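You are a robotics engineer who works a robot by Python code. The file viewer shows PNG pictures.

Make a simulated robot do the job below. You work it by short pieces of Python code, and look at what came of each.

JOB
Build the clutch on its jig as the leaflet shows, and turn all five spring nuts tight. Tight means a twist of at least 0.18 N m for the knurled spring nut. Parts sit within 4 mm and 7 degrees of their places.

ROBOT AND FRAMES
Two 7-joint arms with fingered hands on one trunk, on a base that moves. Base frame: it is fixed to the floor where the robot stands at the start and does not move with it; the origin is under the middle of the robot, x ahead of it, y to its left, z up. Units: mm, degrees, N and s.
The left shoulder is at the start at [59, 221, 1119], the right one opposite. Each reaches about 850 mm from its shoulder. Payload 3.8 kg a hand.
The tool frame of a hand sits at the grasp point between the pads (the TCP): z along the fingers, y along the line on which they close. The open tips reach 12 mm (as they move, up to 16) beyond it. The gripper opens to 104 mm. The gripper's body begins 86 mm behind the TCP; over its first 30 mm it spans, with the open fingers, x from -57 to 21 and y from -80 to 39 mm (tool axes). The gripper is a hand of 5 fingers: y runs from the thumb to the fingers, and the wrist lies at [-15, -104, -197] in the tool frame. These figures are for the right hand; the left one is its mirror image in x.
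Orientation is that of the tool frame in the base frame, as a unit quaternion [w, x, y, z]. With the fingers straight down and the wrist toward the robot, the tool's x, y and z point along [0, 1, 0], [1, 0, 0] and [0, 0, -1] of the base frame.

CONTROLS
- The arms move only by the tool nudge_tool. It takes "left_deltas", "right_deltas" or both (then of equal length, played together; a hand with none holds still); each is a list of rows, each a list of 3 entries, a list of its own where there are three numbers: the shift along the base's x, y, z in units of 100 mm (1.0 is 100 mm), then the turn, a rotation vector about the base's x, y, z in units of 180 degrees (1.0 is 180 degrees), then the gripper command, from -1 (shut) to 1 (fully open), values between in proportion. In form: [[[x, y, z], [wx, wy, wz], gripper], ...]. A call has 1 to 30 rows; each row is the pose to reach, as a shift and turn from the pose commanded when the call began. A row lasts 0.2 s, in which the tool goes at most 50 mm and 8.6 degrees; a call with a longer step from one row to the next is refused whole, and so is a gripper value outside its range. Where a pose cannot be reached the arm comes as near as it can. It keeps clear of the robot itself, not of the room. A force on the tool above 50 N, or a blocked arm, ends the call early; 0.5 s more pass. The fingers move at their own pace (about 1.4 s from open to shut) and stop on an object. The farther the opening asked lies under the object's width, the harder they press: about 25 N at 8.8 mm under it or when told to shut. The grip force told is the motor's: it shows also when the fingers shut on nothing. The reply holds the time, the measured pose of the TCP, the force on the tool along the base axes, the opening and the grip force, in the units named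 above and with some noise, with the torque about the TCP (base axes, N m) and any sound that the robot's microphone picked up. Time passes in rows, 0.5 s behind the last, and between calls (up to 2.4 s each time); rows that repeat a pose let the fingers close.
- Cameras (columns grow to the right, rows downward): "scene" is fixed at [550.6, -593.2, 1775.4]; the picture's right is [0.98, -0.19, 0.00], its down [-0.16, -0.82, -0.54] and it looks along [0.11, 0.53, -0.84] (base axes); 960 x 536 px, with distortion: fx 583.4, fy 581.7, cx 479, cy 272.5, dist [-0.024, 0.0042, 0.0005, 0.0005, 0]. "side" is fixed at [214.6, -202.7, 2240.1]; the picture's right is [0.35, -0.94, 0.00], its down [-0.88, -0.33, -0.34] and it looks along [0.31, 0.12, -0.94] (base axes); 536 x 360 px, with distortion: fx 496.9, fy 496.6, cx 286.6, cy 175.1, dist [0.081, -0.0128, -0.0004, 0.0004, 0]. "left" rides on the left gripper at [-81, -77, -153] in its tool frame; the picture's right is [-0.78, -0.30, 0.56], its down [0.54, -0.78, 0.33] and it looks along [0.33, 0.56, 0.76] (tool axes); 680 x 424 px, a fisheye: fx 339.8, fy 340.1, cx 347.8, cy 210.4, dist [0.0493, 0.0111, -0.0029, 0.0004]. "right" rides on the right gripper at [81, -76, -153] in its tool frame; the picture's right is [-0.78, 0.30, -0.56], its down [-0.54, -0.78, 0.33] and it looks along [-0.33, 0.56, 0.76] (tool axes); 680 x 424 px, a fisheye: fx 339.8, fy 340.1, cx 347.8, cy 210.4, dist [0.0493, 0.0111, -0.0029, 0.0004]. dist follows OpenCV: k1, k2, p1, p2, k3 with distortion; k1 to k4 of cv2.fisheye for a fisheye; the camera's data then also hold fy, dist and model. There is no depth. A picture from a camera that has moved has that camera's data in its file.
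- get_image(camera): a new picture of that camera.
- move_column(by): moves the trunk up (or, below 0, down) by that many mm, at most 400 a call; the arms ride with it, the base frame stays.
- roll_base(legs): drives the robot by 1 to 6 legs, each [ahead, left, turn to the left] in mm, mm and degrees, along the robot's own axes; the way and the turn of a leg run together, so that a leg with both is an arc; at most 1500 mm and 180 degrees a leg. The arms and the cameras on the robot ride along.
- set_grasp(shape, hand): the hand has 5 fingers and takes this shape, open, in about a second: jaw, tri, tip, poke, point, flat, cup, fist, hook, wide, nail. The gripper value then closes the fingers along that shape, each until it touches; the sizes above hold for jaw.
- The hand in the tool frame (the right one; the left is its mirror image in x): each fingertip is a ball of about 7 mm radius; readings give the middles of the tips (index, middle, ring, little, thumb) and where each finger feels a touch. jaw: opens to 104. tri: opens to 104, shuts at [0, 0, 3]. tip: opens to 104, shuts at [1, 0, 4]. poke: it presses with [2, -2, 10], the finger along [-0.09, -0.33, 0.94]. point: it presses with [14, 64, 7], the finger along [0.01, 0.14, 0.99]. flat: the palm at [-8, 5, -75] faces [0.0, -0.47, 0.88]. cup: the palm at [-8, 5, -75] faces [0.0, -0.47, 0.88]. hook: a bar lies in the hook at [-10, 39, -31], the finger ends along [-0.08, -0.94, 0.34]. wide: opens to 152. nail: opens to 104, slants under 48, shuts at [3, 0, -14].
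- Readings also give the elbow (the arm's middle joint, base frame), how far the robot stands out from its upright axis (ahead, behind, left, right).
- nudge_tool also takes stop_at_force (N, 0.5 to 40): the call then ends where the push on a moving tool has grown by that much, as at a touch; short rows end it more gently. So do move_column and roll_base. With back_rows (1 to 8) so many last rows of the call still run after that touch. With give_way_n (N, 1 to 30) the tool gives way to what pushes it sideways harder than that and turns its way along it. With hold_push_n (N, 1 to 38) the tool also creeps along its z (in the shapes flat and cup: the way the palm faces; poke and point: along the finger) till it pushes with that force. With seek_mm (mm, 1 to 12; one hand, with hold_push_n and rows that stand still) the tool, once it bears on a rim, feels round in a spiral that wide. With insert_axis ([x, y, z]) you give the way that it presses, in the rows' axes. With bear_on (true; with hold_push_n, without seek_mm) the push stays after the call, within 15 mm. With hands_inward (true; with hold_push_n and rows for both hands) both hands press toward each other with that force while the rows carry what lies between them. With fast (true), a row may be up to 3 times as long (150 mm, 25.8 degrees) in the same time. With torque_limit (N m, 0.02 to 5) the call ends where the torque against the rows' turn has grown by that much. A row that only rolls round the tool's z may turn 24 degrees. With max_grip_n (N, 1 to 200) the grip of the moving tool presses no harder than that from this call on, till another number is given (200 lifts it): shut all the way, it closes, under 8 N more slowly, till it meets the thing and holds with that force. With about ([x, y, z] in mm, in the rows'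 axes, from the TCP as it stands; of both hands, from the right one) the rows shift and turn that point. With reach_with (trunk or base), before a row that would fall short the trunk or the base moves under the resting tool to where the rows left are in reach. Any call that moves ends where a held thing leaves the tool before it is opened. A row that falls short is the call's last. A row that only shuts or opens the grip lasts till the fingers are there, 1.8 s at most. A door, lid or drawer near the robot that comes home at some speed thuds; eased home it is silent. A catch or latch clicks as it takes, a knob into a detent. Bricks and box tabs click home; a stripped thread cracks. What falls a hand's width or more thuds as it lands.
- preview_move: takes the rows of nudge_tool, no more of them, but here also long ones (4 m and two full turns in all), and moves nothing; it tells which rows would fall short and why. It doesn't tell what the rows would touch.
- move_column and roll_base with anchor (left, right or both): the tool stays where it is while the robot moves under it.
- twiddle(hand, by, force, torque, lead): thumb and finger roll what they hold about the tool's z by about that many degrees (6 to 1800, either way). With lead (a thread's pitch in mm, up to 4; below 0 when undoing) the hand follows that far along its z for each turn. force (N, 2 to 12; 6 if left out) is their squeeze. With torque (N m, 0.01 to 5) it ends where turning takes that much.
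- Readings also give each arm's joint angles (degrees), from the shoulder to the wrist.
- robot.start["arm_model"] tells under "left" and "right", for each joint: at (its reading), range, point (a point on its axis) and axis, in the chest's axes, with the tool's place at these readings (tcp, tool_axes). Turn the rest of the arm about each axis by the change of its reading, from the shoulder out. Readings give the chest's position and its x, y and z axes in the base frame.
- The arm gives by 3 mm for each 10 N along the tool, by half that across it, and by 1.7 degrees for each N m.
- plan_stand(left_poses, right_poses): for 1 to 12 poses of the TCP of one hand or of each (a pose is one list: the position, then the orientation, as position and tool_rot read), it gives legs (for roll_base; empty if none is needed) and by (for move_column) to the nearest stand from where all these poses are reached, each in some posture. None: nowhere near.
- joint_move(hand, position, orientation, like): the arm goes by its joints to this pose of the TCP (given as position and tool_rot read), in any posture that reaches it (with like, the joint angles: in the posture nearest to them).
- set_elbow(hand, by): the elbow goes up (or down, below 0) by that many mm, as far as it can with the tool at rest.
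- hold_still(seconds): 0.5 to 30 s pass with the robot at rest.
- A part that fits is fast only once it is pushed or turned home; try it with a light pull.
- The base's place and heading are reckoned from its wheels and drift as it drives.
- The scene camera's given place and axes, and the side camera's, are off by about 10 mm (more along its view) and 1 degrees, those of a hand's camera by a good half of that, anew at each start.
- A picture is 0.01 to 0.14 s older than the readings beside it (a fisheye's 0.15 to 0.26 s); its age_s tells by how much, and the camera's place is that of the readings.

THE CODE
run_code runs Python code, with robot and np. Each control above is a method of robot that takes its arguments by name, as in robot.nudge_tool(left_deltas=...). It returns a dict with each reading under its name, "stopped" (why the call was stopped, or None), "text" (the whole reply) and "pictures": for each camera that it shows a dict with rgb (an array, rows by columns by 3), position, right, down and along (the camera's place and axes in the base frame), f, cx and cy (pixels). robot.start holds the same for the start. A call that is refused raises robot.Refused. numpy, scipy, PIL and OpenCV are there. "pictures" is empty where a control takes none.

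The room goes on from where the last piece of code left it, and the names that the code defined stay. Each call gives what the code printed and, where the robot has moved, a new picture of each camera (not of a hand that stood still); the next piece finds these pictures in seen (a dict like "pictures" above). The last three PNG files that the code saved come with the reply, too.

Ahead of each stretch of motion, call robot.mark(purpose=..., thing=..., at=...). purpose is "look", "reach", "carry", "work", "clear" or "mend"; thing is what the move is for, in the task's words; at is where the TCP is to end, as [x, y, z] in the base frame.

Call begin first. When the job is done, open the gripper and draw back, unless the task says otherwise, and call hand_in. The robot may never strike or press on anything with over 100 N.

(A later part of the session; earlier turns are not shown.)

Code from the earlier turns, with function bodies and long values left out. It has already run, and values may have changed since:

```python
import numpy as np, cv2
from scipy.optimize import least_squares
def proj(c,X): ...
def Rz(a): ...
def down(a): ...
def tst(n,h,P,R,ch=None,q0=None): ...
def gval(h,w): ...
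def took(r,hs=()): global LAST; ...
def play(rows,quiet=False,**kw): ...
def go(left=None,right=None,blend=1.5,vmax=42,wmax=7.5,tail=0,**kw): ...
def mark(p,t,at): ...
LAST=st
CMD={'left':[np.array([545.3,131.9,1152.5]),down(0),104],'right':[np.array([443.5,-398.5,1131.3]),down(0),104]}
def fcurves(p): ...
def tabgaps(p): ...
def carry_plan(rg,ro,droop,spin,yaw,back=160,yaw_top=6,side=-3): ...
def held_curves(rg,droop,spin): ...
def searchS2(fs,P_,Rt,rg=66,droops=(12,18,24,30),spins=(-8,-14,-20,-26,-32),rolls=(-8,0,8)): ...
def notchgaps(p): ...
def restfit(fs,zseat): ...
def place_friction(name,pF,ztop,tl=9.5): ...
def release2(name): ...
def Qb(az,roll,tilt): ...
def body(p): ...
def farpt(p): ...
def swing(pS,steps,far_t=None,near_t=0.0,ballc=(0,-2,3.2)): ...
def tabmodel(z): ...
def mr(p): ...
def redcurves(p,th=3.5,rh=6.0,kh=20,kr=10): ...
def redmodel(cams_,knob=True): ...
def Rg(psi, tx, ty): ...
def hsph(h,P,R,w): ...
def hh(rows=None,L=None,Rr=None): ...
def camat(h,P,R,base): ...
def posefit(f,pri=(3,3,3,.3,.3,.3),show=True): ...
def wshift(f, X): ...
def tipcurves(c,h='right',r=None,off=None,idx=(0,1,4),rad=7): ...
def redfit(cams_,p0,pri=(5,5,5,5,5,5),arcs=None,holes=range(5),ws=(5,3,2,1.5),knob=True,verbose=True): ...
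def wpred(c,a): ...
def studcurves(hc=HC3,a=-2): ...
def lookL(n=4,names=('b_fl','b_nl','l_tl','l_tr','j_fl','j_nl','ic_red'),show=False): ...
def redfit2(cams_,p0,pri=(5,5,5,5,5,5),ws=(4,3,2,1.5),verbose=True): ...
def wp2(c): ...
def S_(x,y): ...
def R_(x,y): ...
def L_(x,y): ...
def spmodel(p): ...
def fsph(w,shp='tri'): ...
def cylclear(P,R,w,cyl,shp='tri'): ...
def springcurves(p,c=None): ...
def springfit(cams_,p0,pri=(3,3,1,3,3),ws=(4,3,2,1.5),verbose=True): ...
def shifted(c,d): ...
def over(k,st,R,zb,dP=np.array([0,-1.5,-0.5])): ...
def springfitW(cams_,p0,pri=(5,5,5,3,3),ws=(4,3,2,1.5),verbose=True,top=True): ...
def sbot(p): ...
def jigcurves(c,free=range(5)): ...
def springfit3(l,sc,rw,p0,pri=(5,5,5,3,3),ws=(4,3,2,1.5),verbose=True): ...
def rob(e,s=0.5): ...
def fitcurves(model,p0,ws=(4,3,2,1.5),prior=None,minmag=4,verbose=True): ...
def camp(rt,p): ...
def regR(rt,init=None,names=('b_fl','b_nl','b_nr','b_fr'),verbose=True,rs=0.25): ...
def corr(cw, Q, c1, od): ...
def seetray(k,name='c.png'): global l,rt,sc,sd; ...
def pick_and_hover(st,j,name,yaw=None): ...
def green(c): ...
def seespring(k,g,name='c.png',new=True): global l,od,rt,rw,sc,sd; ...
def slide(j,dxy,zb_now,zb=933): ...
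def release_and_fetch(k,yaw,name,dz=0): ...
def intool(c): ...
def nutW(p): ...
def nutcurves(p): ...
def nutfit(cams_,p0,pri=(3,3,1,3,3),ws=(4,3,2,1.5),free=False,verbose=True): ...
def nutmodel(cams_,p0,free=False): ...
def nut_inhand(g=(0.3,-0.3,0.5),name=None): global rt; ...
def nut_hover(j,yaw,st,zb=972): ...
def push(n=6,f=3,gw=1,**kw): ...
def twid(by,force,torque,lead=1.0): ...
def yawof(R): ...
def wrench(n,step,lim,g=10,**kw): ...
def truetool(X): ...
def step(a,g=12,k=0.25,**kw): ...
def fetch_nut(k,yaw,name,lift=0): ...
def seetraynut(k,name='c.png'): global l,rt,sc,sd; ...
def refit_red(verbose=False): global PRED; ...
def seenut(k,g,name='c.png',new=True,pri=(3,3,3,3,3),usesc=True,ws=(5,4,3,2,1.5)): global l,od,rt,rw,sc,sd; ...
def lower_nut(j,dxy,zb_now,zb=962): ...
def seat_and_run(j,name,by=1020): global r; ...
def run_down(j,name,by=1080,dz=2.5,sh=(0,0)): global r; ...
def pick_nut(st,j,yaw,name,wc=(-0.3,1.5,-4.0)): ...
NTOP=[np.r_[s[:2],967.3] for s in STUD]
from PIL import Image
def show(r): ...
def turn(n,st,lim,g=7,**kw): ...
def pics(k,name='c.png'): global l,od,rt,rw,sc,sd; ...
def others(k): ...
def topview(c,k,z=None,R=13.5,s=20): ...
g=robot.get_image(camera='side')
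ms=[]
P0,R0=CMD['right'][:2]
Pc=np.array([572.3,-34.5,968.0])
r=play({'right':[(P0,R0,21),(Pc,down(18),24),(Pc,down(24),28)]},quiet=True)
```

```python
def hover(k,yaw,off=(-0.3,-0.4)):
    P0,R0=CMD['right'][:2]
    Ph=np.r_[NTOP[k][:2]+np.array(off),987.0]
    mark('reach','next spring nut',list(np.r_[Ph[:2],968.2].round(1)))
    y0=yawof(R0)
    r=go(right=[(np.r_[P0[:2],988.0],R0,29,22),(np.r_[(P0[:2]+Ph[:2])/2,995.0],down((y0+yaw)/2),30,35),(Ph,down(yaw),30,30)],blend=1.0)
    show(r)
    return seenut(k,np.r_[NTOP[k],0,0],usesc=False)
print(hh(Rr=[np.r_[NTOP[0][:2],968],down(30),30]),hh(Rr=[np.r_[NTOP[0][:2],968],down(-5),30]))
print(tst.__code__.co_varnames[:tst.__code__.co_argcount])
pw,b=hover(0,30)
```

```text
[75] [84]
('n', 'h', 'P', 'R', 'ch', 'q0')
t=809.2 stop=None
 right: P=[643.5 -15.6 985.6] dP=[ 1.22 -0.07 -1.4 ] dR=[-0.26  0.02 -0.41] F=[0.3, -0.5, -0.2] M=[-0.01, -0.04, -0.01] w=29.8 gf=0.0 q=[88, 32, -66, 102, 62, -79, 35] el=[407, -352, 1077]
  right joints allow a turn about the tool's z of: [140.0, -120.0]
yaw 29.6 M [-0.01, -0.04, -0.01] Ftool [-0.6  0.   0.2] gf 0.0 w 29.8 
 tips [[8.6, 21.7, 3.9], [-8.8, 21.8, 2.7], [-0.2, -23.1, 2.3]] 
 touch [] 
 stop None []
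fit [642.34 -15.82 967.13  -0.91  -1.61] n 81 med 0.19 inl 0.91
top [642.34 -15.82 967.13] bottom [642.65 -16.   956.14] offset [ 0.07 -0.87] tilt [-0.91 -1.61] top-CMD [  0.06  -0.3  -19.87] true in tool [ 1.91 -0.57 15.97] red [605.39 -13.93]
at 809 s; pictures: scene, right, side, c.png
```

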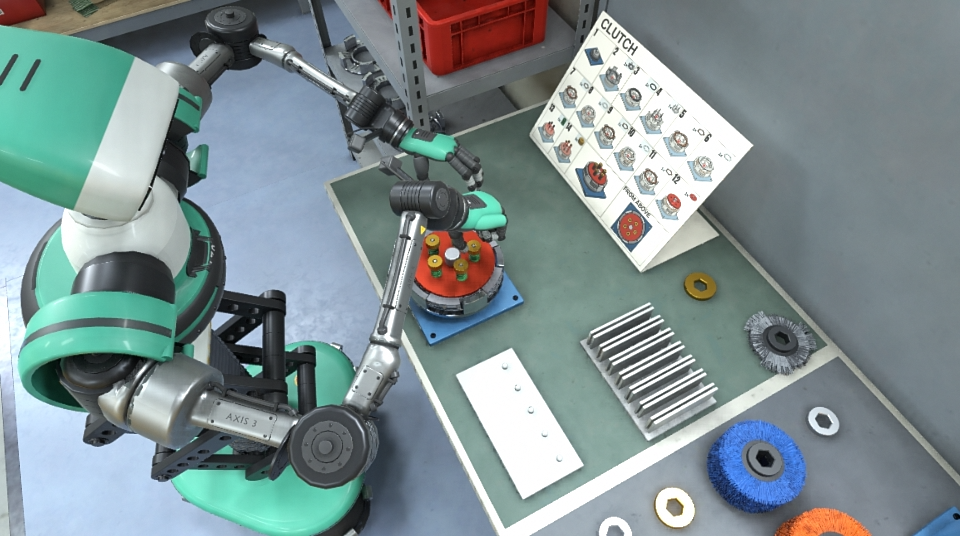

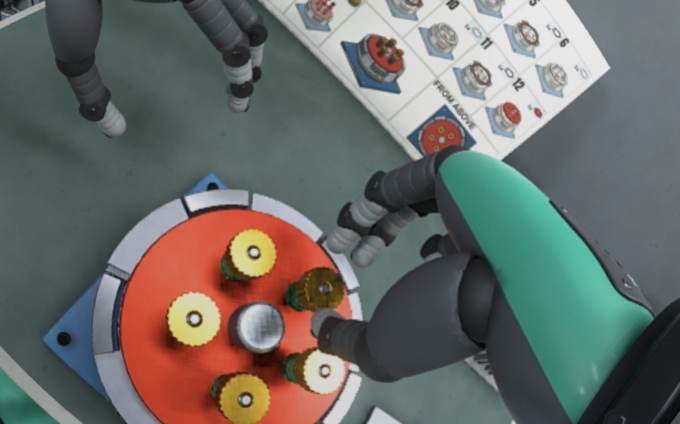

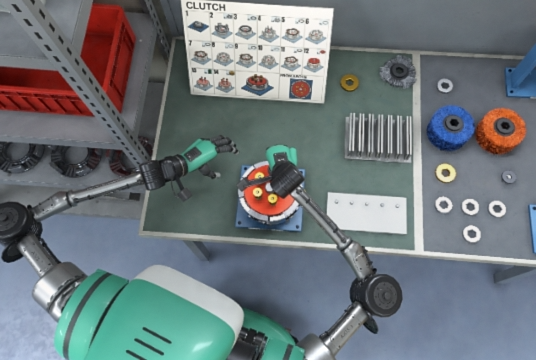

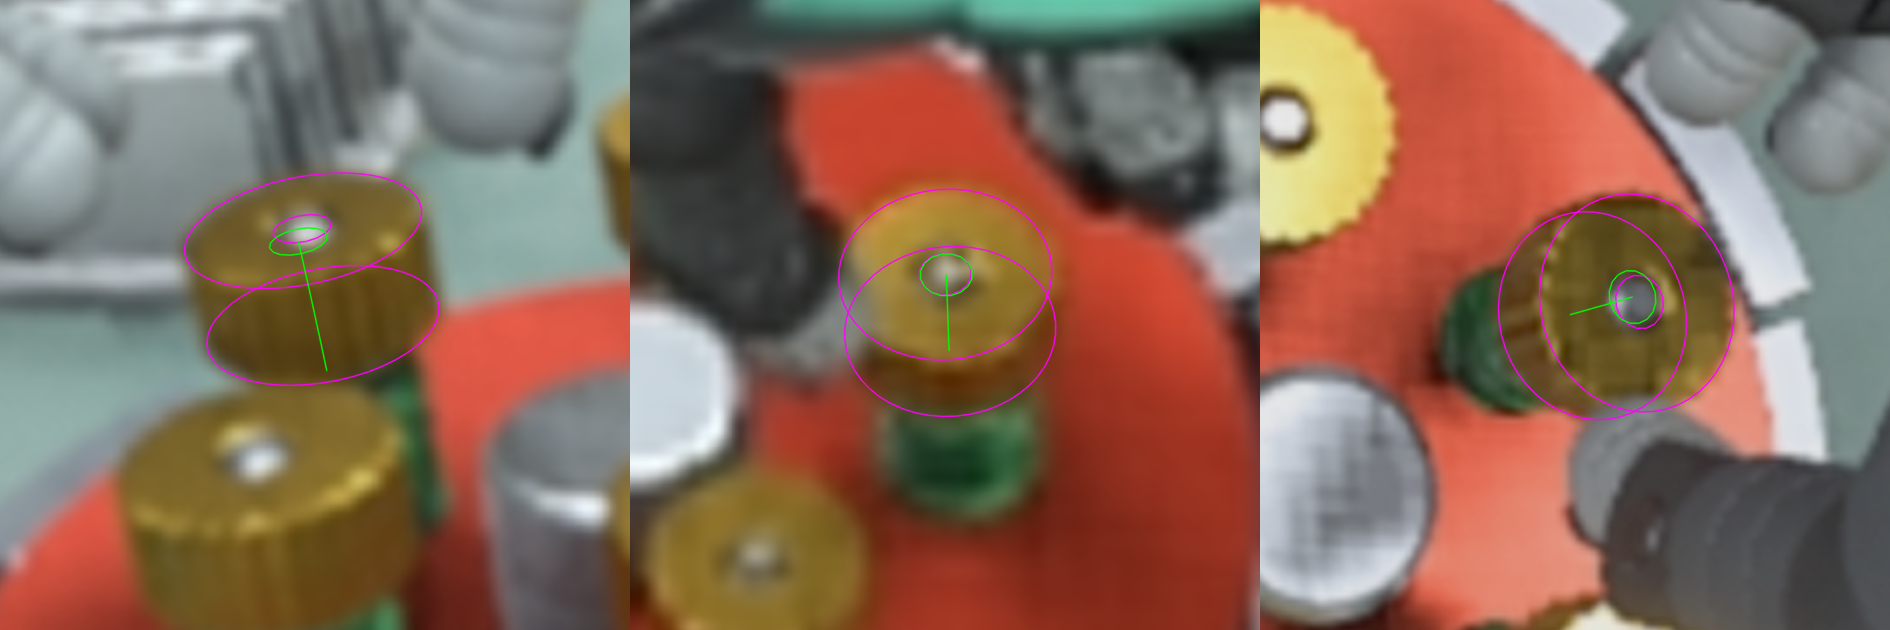

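```python
def lower(k,P2,w=30):
    P0,R0=CMD['right'][:2]; P2=np.array(P2,float)
    rows=[(P0+(P2-P0)*np.array([min(1,s*4),min(1,s*4),s]),R0,w) for s in (0.15,0.4,0.7,1.0)]
    r=play({'right':rows},stop_at_force=4); show(r)
    return seenut(k,np.r_[NTOP[k],0,0],usesc=False)
pw,b=lower(0,[640.7,-15.9,969.2])
```

```text
t=810.4 stop=None
 right: P=[640.4 -16.3 970.3] dP=[-0.3 -0.4  1.1] dR=[-0.2   0.11 -0.41] F=[-0.2, -0.1, -0.7] M=[0.0, 0.0, 0.02] w=29.8 gf=0.1 q=[86, 33, -66, 103, 60, -78, 36] el=[407, -354, 1069]
  right joints allow a turn about the tool's z of: [150.0, -120.0]
yaw 29.6 M [0.0, 0.0, 0.02] Ftool [ 0.  -0.2  0.7] gf 0.1 w 29.8 
 tips [[8.6, 21.7, 3.9], [-8.8, 21.8, 2.7], [-0.2, -23.1, 2.3]] 
 touch [] 
 stop None []
fit [642.1  -15.67 967.48   0.49  -1.13] n 83 med 0.22 inl 0.87
top [642.1  -15.67 967.48] bottom [642.31 -15.58 956.48] offset [-0.26 -0.45] tilt [ 0.49 -1.13] top-CMD [ 1.4   0.23 -1.72] true in tool [0.7  0.29 3.32] red [605.4  -13.89]
at 810 s; pictures: scene, right, side, c.png
```

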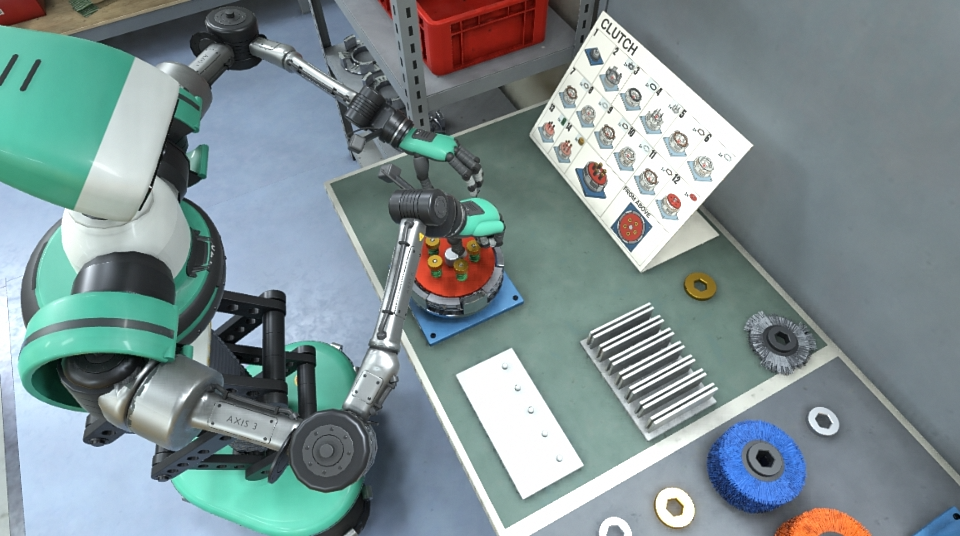

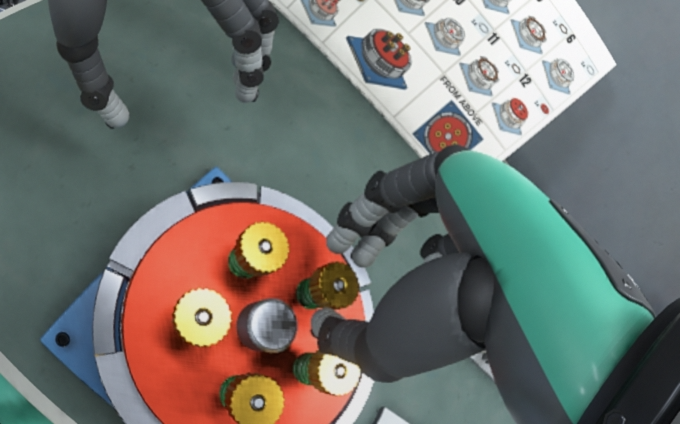

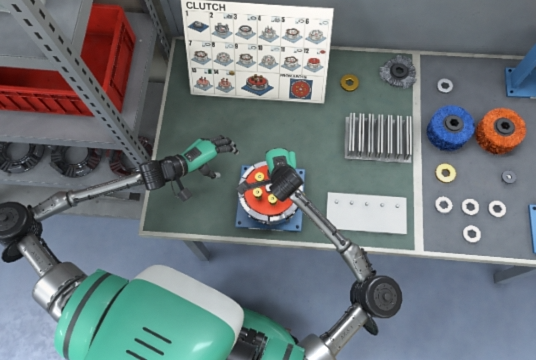

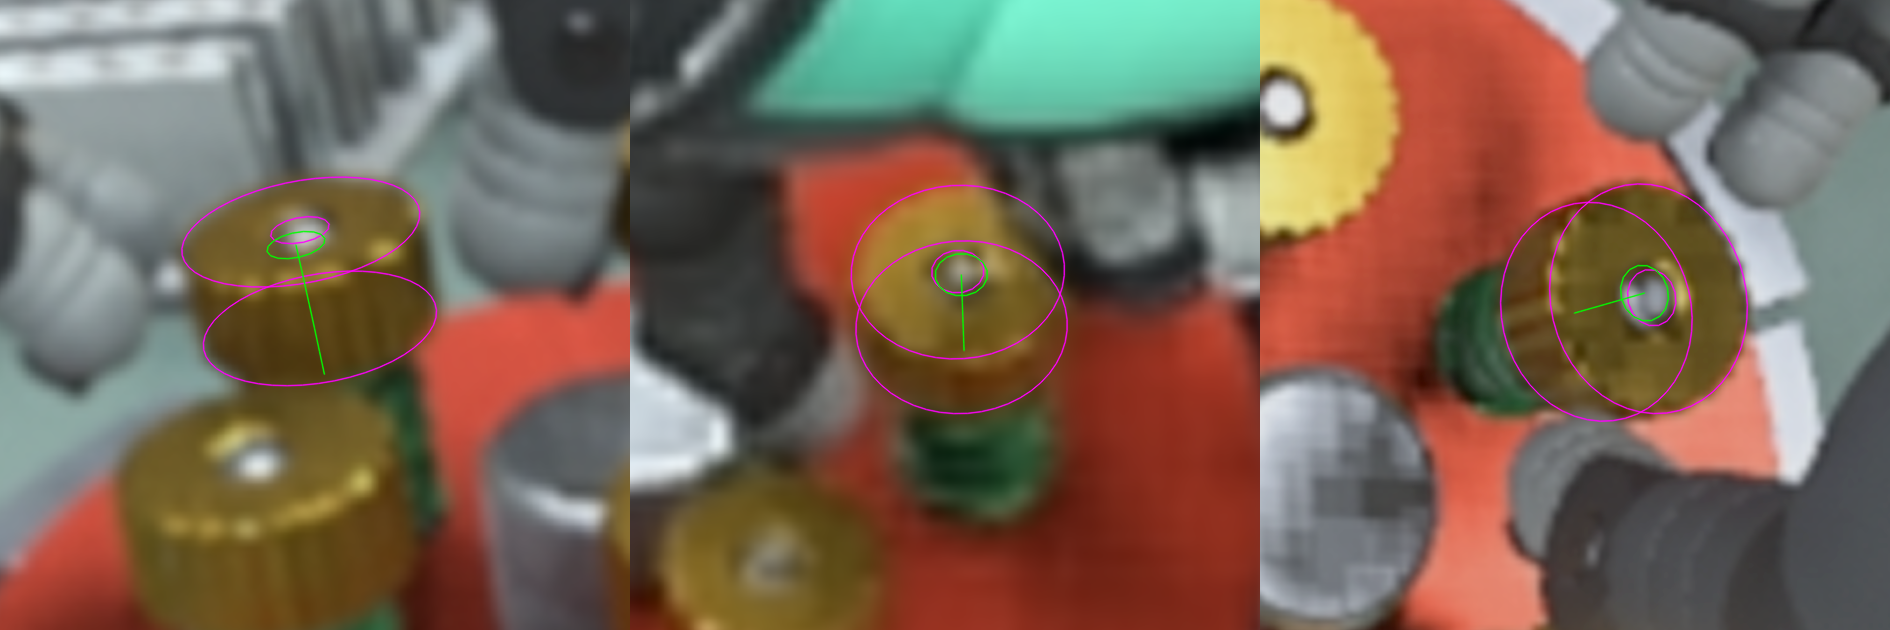

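```python
def grip(P3,g=9):
    P3=np.array(P3,float); R0=CMD['right'][1]
    mark('work','spring nut: turn tight',list(P3.round(1)))
    r=play({'right':[(P3,R0,27),(P3,R0,22),(P3,R0,g),(P3,R0,g),(P3,R0,g)]},max_grip_n=22); show(r); return r
r=grip([640.5,-15.8,965.6])
pics(0)
```

```text
t=812.0 stop=None
 right: P=[639.7 -15.9 966.1] dP=[-0.8 -0.1  0.5] dR=[-0.2   0.11 -0.41] F=[-2.4, 0.1, 0.0] M=[0.0, 0.01, 0.03] w=20.0 gf=21.9 q=[86, 33, -66, 103, 60, -78, 36] el=[404, -357, 1064]
  left_mean force: [-0.03, -0.09, -0.21]
  right_mean force: [-1.99, -0.43, -0.32]
  right_touch: [[6.0, 13.1, 2.9], [-7.6, 14.0, 3.4], None, None, [-0.2, -10.6, 2.0]]
  right joints allow a turn about the tool's z of: [150.0, -120.0]
yaw 29.6 M [0.0, 0.01, 0.03] Ftool [ 1.3 -2.   0. ] gf 21.9 w 20.0 
 tips [[7.1, 17.0, 3.3], [-8.9, 17.2, 3.0], [0.7, -15.1, 2.5]] 
 touch [[6.0, 13.1, 2.9], [-7.6, 14.0, 3.4], [-0.2, -10.6, 2.0]] 
 stop None []
at 812 s; pictures: scene, right, side, c.png
```

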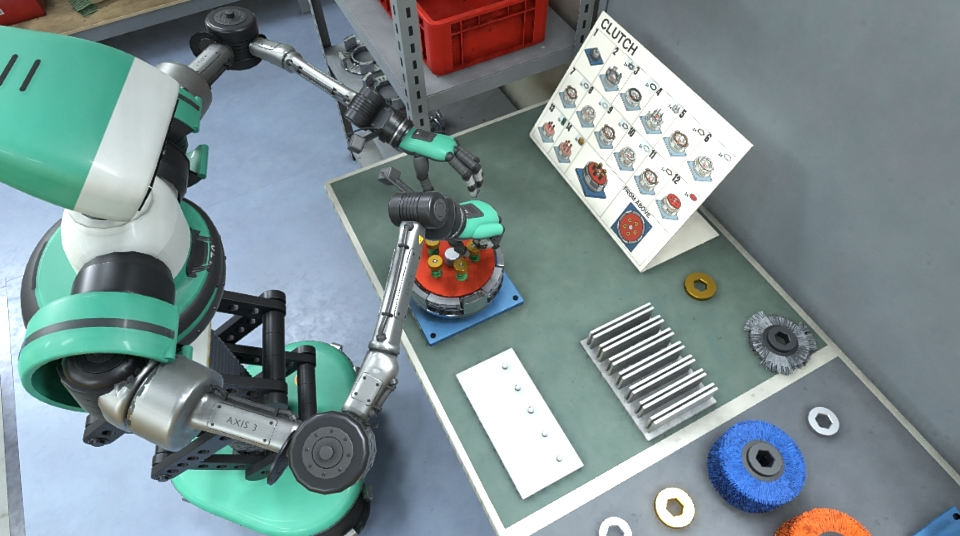

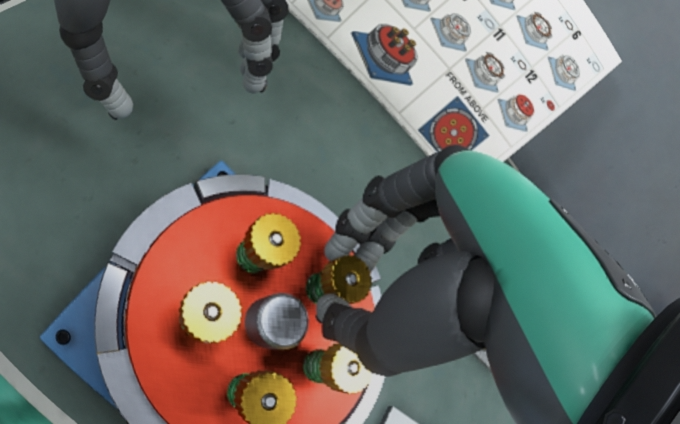

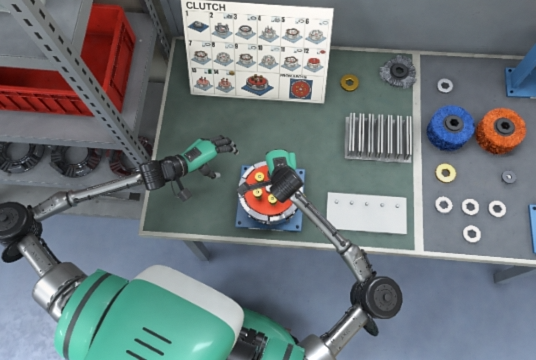

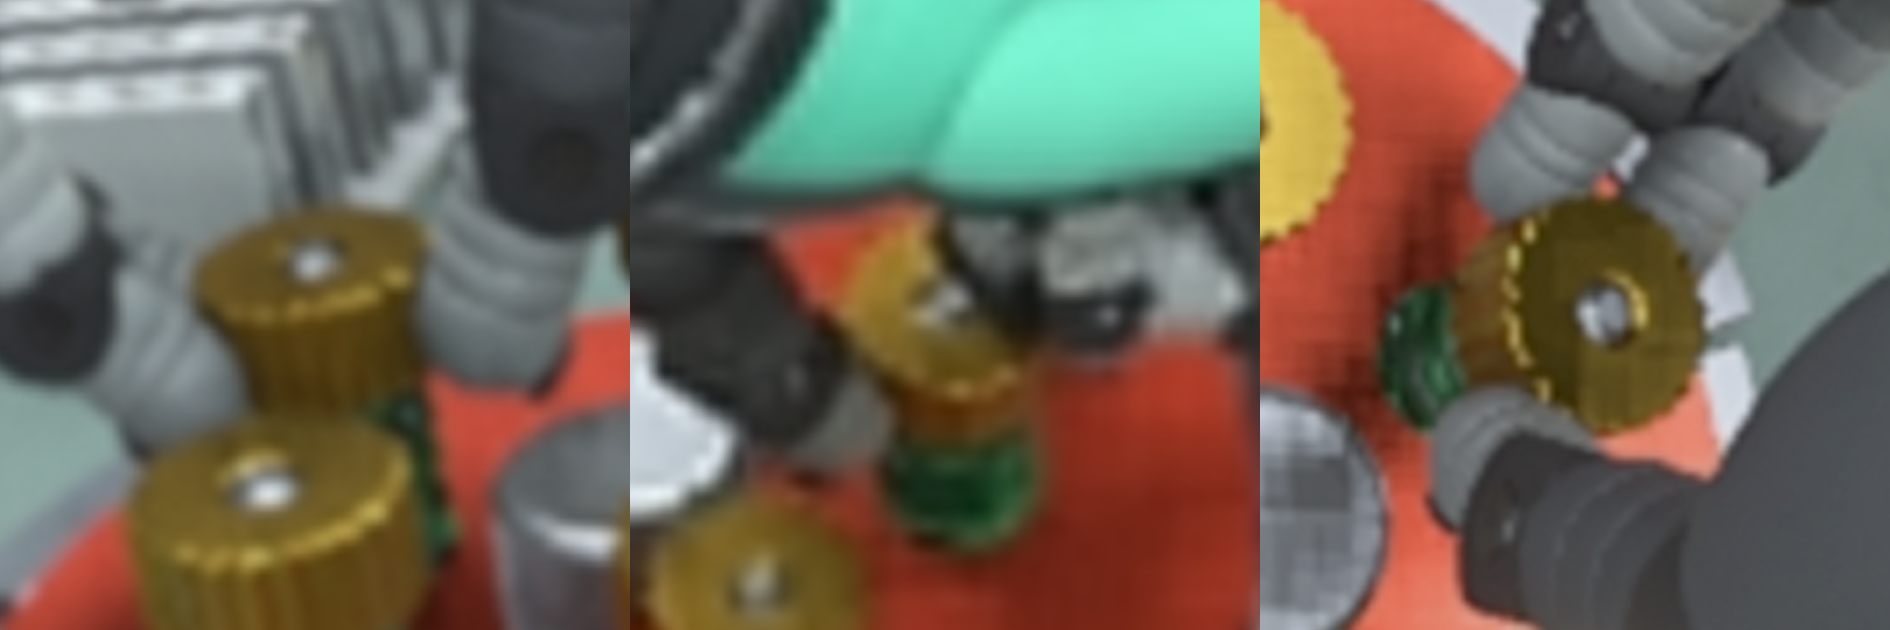

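```python
def nutc(r):
    T_=np.array([t for t in r['right_touch'] if t])[:,:2]
    f=lambda c: np.r_[np.linalg.norm(T_-c,axis=1)-12.6,0.05*c]
    return np.r_[least_squares(f,[0,0.]).x,0]
def turnC(n,st,lim,g=9,k=0.25,**kw):
    P0,R0=CMD['right'][:2]; c=nutc(LAST); F=np.array(LAST.get('right_mean force',LAST['right_force']),float); F[2]=0
    d=np.clip(k*F,-1,1); C=P0+R0@c; print('centre',c.round(1),'shift',d.round(1))
    rows=[]
    for i in range(n):
        R=Rz(-st*(i+1))@R0; rows.append((C-R@c+d*min(1,(i+1)/2),R,g))
    r=play({'right':rows},quiet=True,torque_limit=lim,**kw); show(r); print('CMD',CMD['right'][0],yawof(CMD['right'][1])); return r
r=turnC(16,2,0.24)
pics(0)
```

```text
centre [-1.4  2.5  0. ] shift [-0.5 -0.1  0. ]
yaw -2.3 M [0.04, 0.01, 0.17] Ftool [2.9 0.1 0.9] gf 21.8 w 18.6 
 tips [[7.1, 17.0, 3.3], [-8.9, 17.2, 3.0], [0.2, -15.6, 2.9]] 
 touch [[6.5, 12.9, 2.7], [-6.9, 14.1, 2.8], [-1.1, -9.9, 2.6]] 
 stop None []
CMD [640.39 -14.36 965.6 ] -1.9999999999999996
at 817 s; pictures: scene, right, side, c.png
```

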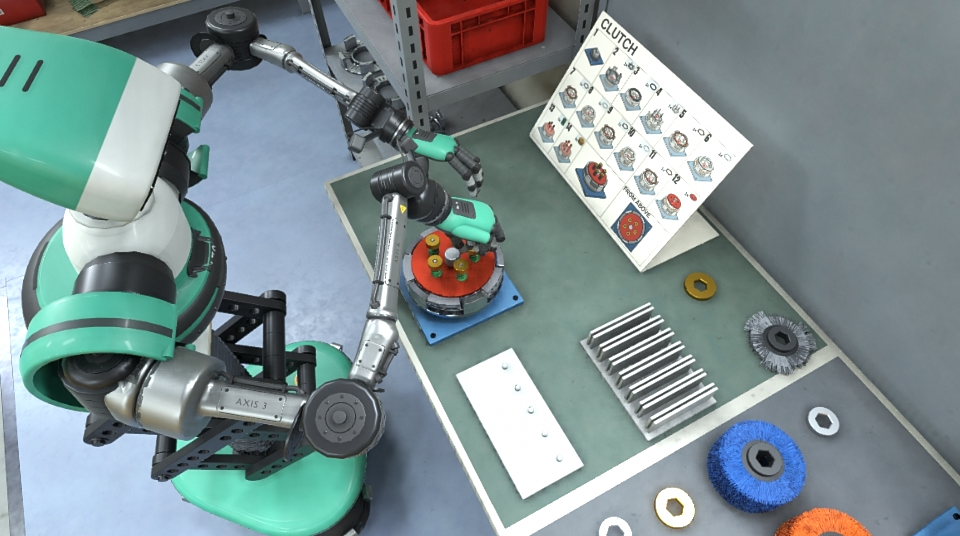

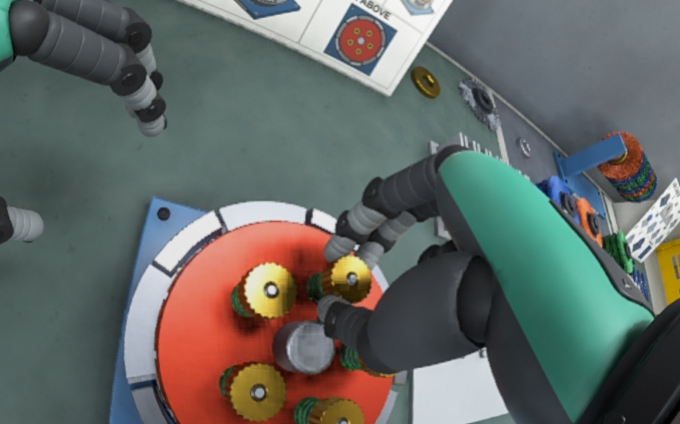

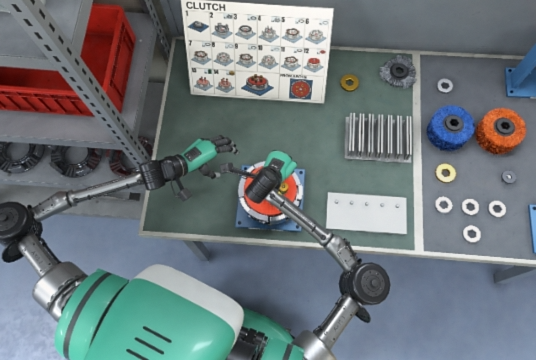

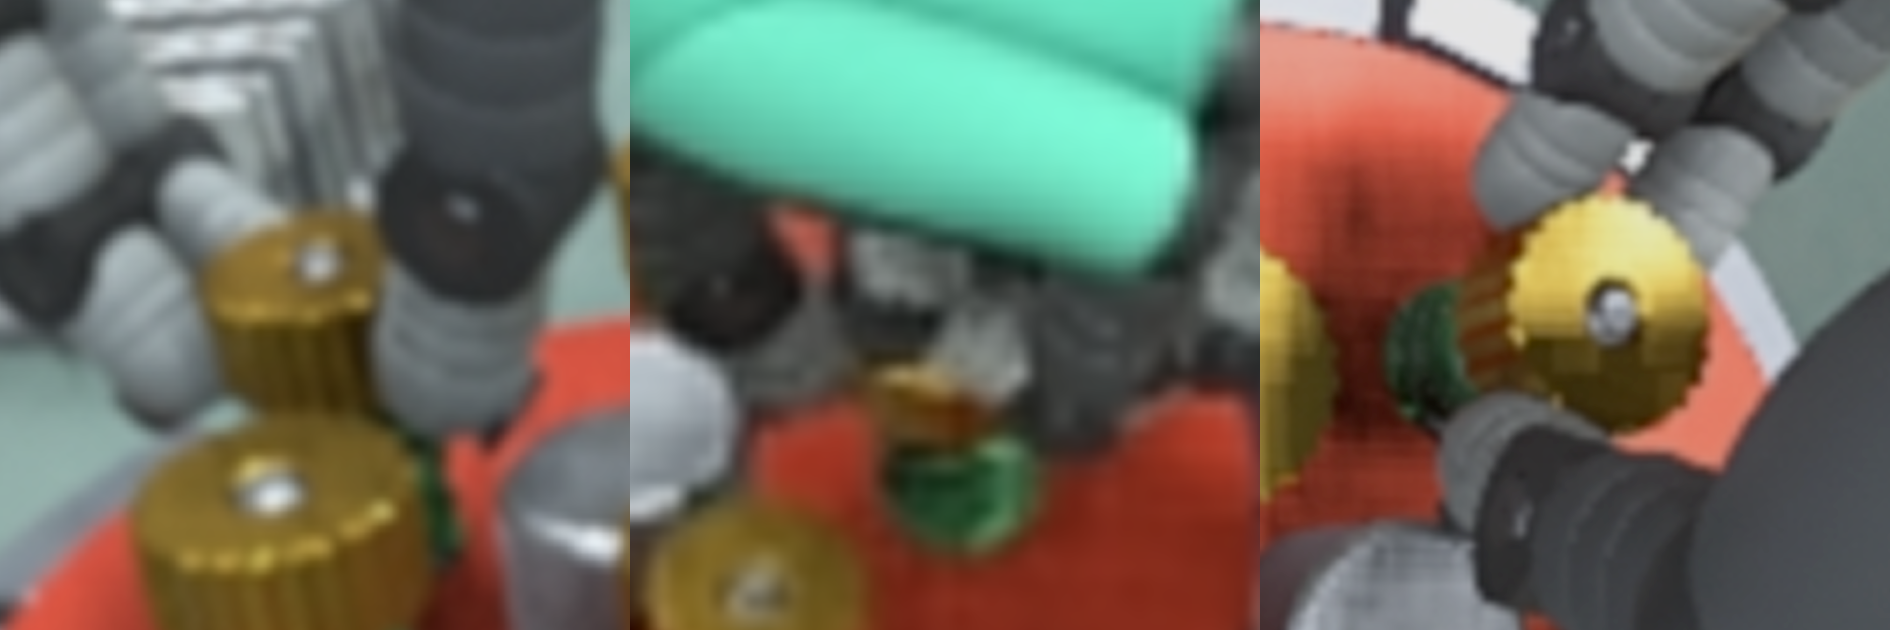

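```python
print(LAST['right_joint angles'],[x for x in LAST['text'].split('\n') if 'allow' in x])
print([j['range'] for j in robot.start['arm_model']['right']['joints']] if 'joints' in robot.start['arm_model']['right'] else robot.start['arm_model']['right'])
gv=gval('right',9)
pv=robot.preview_move(right_deltas=[[[0,0,0],[0,0,-4*(i+1)/180],gv] for i in range(8)]); print(pv['text'])
for y in (-10,-20,-30): print(y,hh(Rr=[np.r_[NTOP[0][:2],966],down(y),18]))
```

```text
[88.7, 25.8, -70.1, 102.9, 47.3, -95.3, 69.7] ["right joints allow a turn about the tool's z of: [110.0, -150.0]"]
{'at': [55.09, 73.52, 0.96, 111.57, 77.91, -104.52, 21.04], 'range': [[-66.0, 170.0], [-23.0, 147.0], [-147.0, 147.0], [2.0, 144.0], [-164.0, 164.0], [-115.0, 115.0], [-172.0, 172.0]], 'point': [[39.7, -152.0, 0.2], [39.7, -221.0, 0.2], [60.0, -305.0, -14.0], [124.1, -501.2, -22.6], [182.2, -491.1, 69.1], [279.0, -413.4, 254.4], [319.2, -413.4, 216.9]], 'axis': [[0.0, -1.0, 0.0001], [-0.5721, 0.0, -0.8202], [0.2326, -0.9589, -0.1622], [-0.796, -0.2836, 0.5348], [0.4342, 0.3481, 0.8308], [0.2458, -0.9331, 0.2625], [0.7301, 0.0, -0.6834]], 'slides': [False, False, False, False, False, False, False], 'tcp': [415.8, -398.5, 78.1], 'tool_axes': [[-0.0004, 1.0, -0.0004], [0.9851, 0.0005, 0.1718], [0.1718, -0.0003, -0.9851]]}
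every row is in reach
right fingertips at the last pose, as now bent (base frame): [[658.0, -17.0, 963.0], [650.0, -32.0, 963.0], [623.0, -33.0, 1032.0], [615.0, -43.0, 1037.0], [628.0, -6.0, 963.0]]
-10 [85]
-20 [78]
-30 [72]
at 817 s; pictures: scene, side
```

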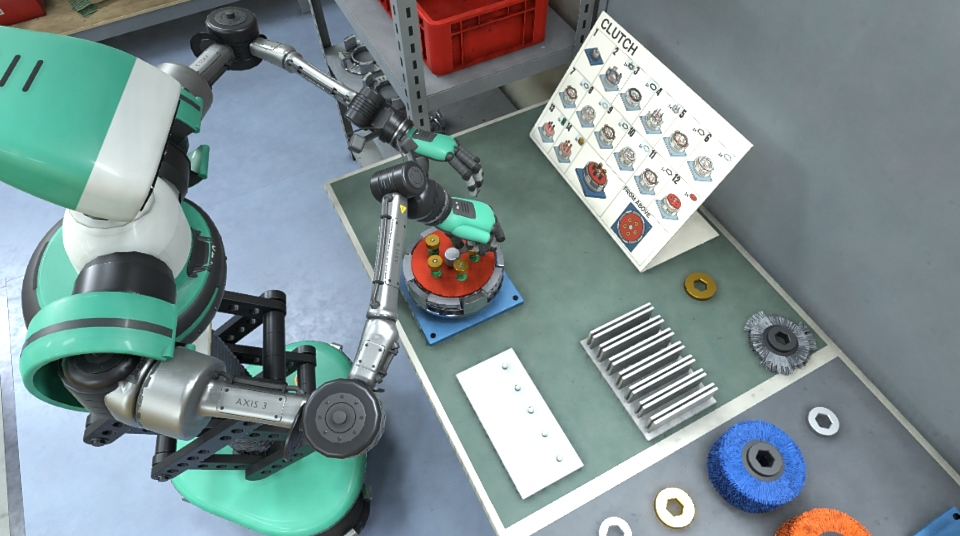

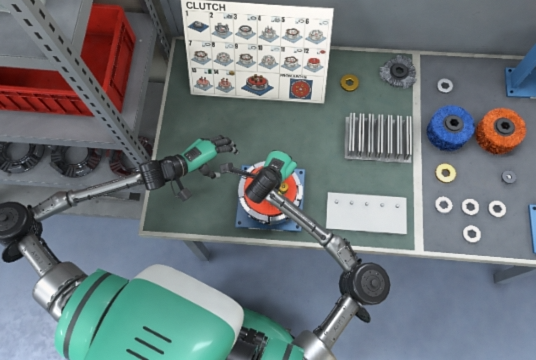

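```python
for i in range(3):
    r=turnC(3,3,0.13)
    if r['stopped'] or r['right_moment'][2]>=0.25 or abs(r['right_fingertips'][4][0])>4: break
pics(0)
```

```text
centre [-1.1  2.8  0. ] shift [0.  0.7 0. ]
yaw -11.2 M [0.02, -0.04, 0.21] Ftool [ 3.6 -1.6 -0.6] gf 22.2 w 18.7 
 tips [[9.4, 14.3, 3.2], [-8.9, 17.2, 3.0], [0.0, -15.1, 1.9]] 
 touch [[6.1, 12.8, 3.2], [-6.5, 13.9, 2.8], [-0.9, -11.0, 1.8]] 
 stop None []
CMD [640.67 -13.22 965.6 ] -11.000000000000002
centre [-1.1  2.1  0. ] shift [-0.2  1.   0. ]
yaw -20.2 M [-0.01, -0.02, 0.17] Ftool [ 0.3  0.3 -0.2] gf 22.4 w 19.2 
 tips [[9.4, 14.3, 3.2], [-8.9, 17.2, 3.0], [2.2, -15.1, 2.5]] 
 touch [[4.7, 11.5, 3.3], [-7.3, 14.0, 3.0], [1.4, -9.3, 1.9]] 
 stop None []
CMD [640.7  -11.99 965.6 ] -20.0
centre [-3.7  2.1  0. ] shift [0.1 0.  0. ]
yaw -29.5 M [0.01, -0.01, 0.03] Ftool [9.6 6.4 1.6] gf 21.4 w 14.9 
 tips [[7.9, 9.0, 1.9], [-7.1, 16.1, 3.0], [11.2, 2.4, -3.4]] 
 touch [[5.7, 5.2, 1.5], [-8.1, 11.7, 3.2], [6.9, -2.3, 0.6]] 
 stop None []
CMD [641.46 -11.89 965.6 ] -29.000000000000004
at 820 s; pictures: scene, right, side, c.png
```

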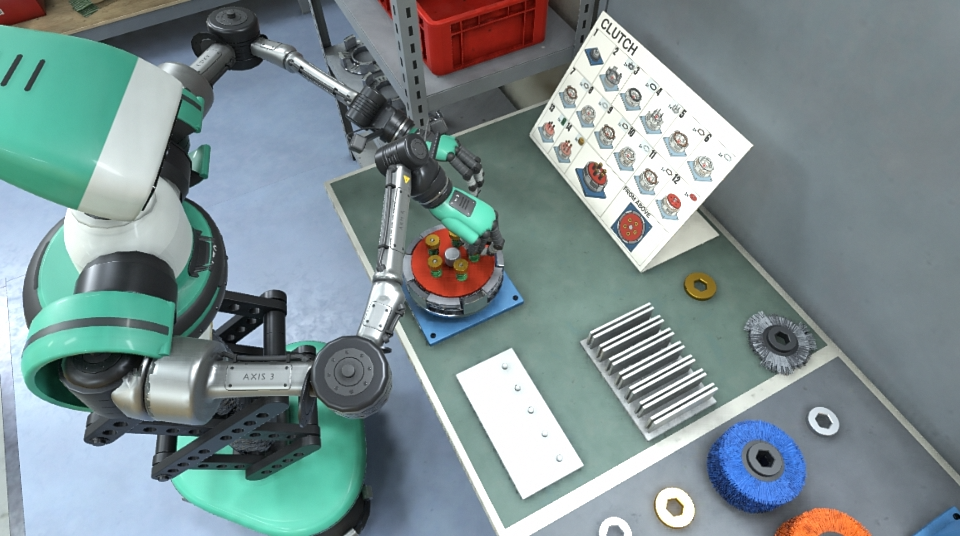

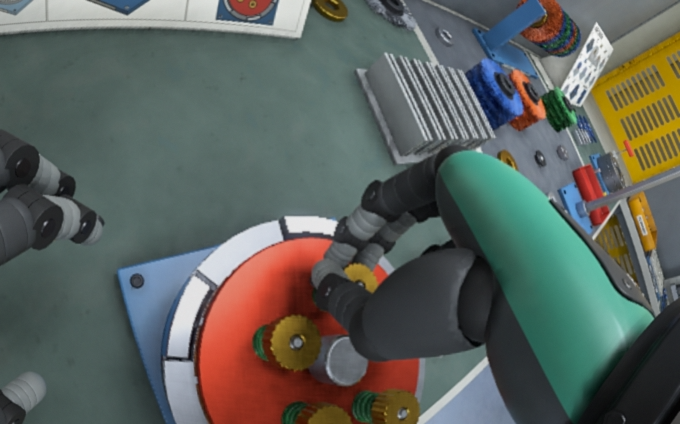

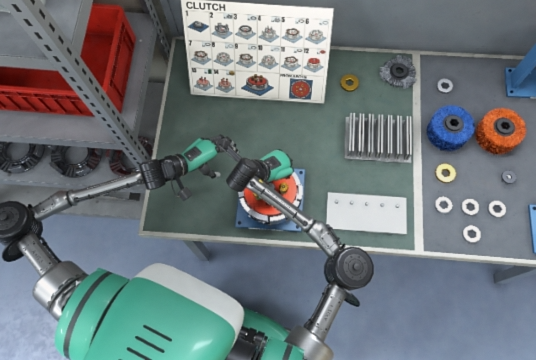

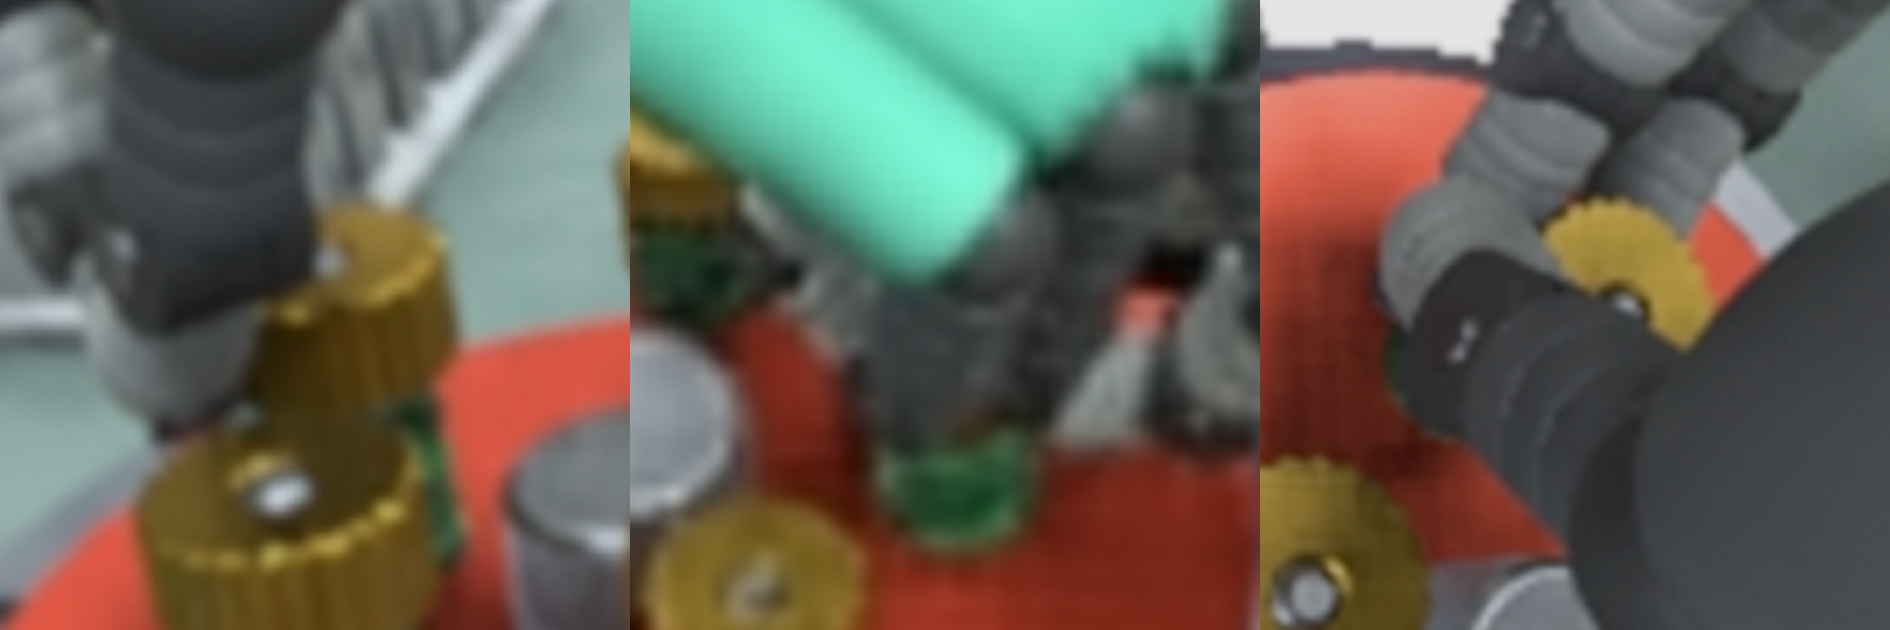

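```python
P0,R0=CMD['right'][:2]
mark('mend','spring nut: free the thumb that slid off',list(P0.round(1)))
r=play({'right':[(P0,R0,27),(P0,R0,27)]},quiet=True); show(r)
pics(0)
```

```text
yaw -29.5 M [-0.01, 0.0, -0.03] Ftool [-0.4  1.   0.6] gf 0.1 w 28.1 
 tips [[9.0, 21.6, 4.4], [-7.9, 19.8, 3.3], [-1.1, -22.5, 2.3]] 
 touch [] 
 stop None []
at 822 s; pictures: scene, right, side, c.png
```

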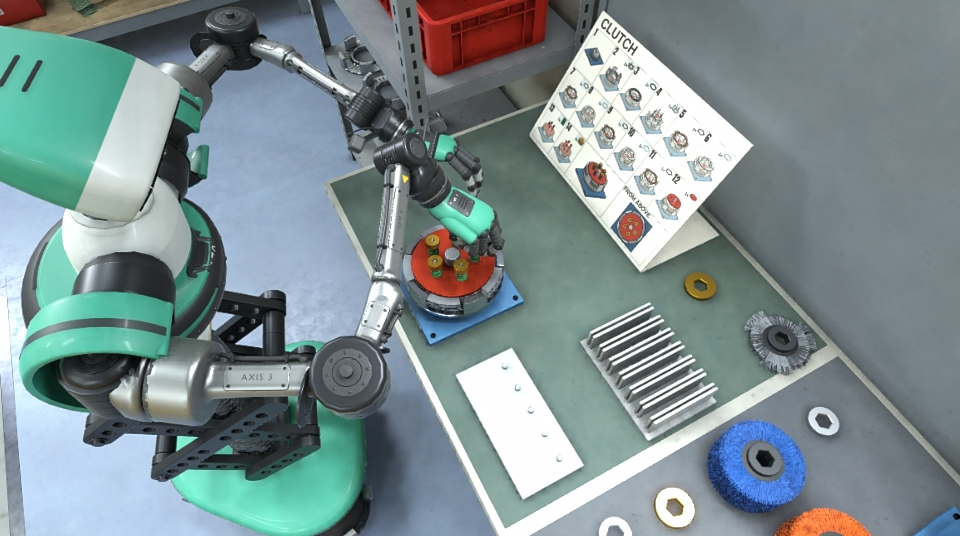

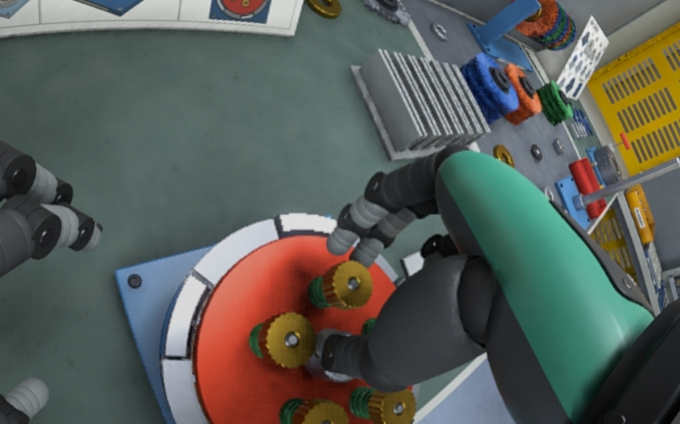

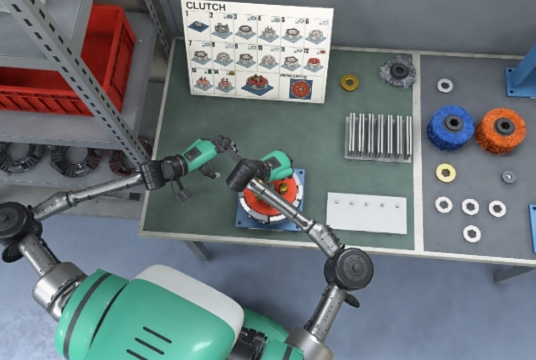

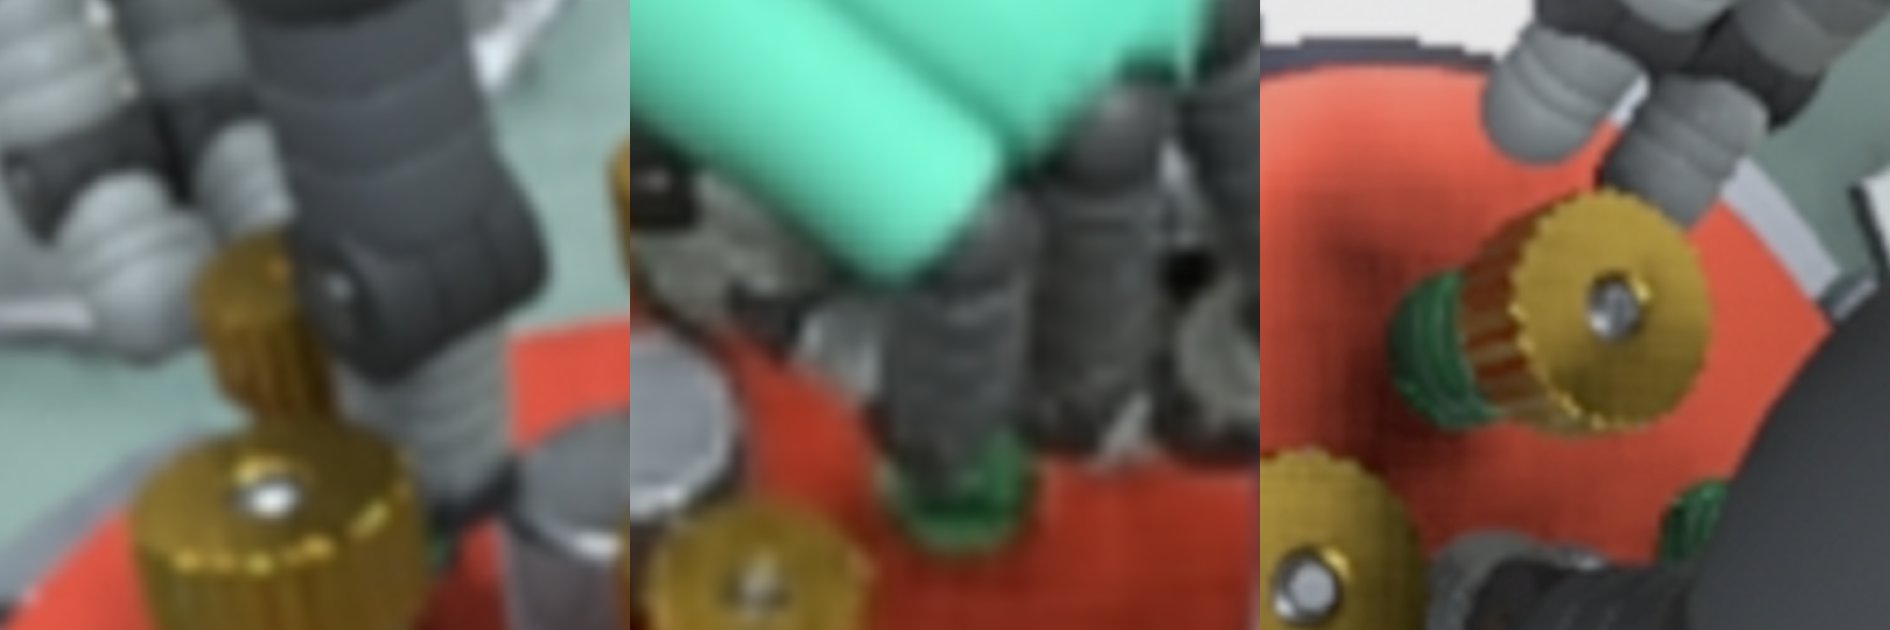

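```python
import cv2
def avgimg(cam,n=4):
    ims=[robot.get_image(camera=cam)['pictures'][cam] for i in range(n)]
    return np.mean([i['rgb'].astype(np.float32) for i in ims],0)
def sampw(c,X,rgb=None):
    uv=proj(c,X.reshape(-1,3)).reshape(X.shape[:-1]+(2,)).astype(np.float32)
    return cv2.remap(np.ascontiguousarray(c['rgb'] if rgb is None else rgb).astype(np.float32),uv[...,0],uv[...,1],cv2.INTER_CUBIC)
def polar_top(c,C,rs=np.arange(9.5,14.6,0.1),th=np.arange(0,360,1.0),rgb=None):
    T_,R__=np.meshgrid(np.radians(th),rs)
    return sampw(c,np.stack([C[0]+R__*np.cos(T_),C[1]+R__*np.sin(T_),np.full(T_.shape,C[2])],-1),rgb)
def side(c,C,zs=np.arange(0,11.1,0.25),th=np.arange(0,360,1.0),rgb=None):
    T_,Z_=np.meshgrid(np.radians(th),zs)
    return sampw(c,np.stack([C[0]+12*np.cos(T_),C[1]+12*np.sin(T_),C[2]-Z_],-1),rgb)
l,sc,rt,sd=lookL(); rw,od=regR(rt,[0,1,-1],verbose=False)
A=avgimg('right',6); rwa=dict(rw); rwa['rgb']=A.clip(0,255).astype(np.uint8)
out=[]
for k in (0,1,2):
    p=nutfit([rwa],np.r_[NTOP[k][:2],967.2,0,0],pri=(3,3,0.01,0.01,0.01),ws=(5,4,3,2,1.5)); print(p)
    out+= [polar_top(rwa,p[:3],rgb=A),side(rwa,p[:3],rgb=A)]
im=np.vstack(out).clip(0,255).astype(np.uint8)
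Image.fromarray(im).resize((1800,im.shape[0]*3),Image.BICUBIC).save('t.png')
print(np.abs(robot.get_image(camera='right')['pictures']['right']['rgb'].astype(float)-A).mean())
```

```text
fit [642.44 -16.32 967.2   -0.     0.  ] n 39 med 0.31 inl 0.92
[642.44 -16.32 967.2   -0.     0.  ]
fit [618.48  21.53 967.2    0.    -0.  ] n 34 med 0.31 inl 0.62
[618.48  21.53 967.2    0.    -0.  ]
fit [575.23   9.98 967.2   -0.    -0.  ] n 17 med 0.14 inl 1.0
[575.23   9.98 967.2   -0.    -0.  ]
1.5073138170246976
at 822 s; pictures: t.png
```

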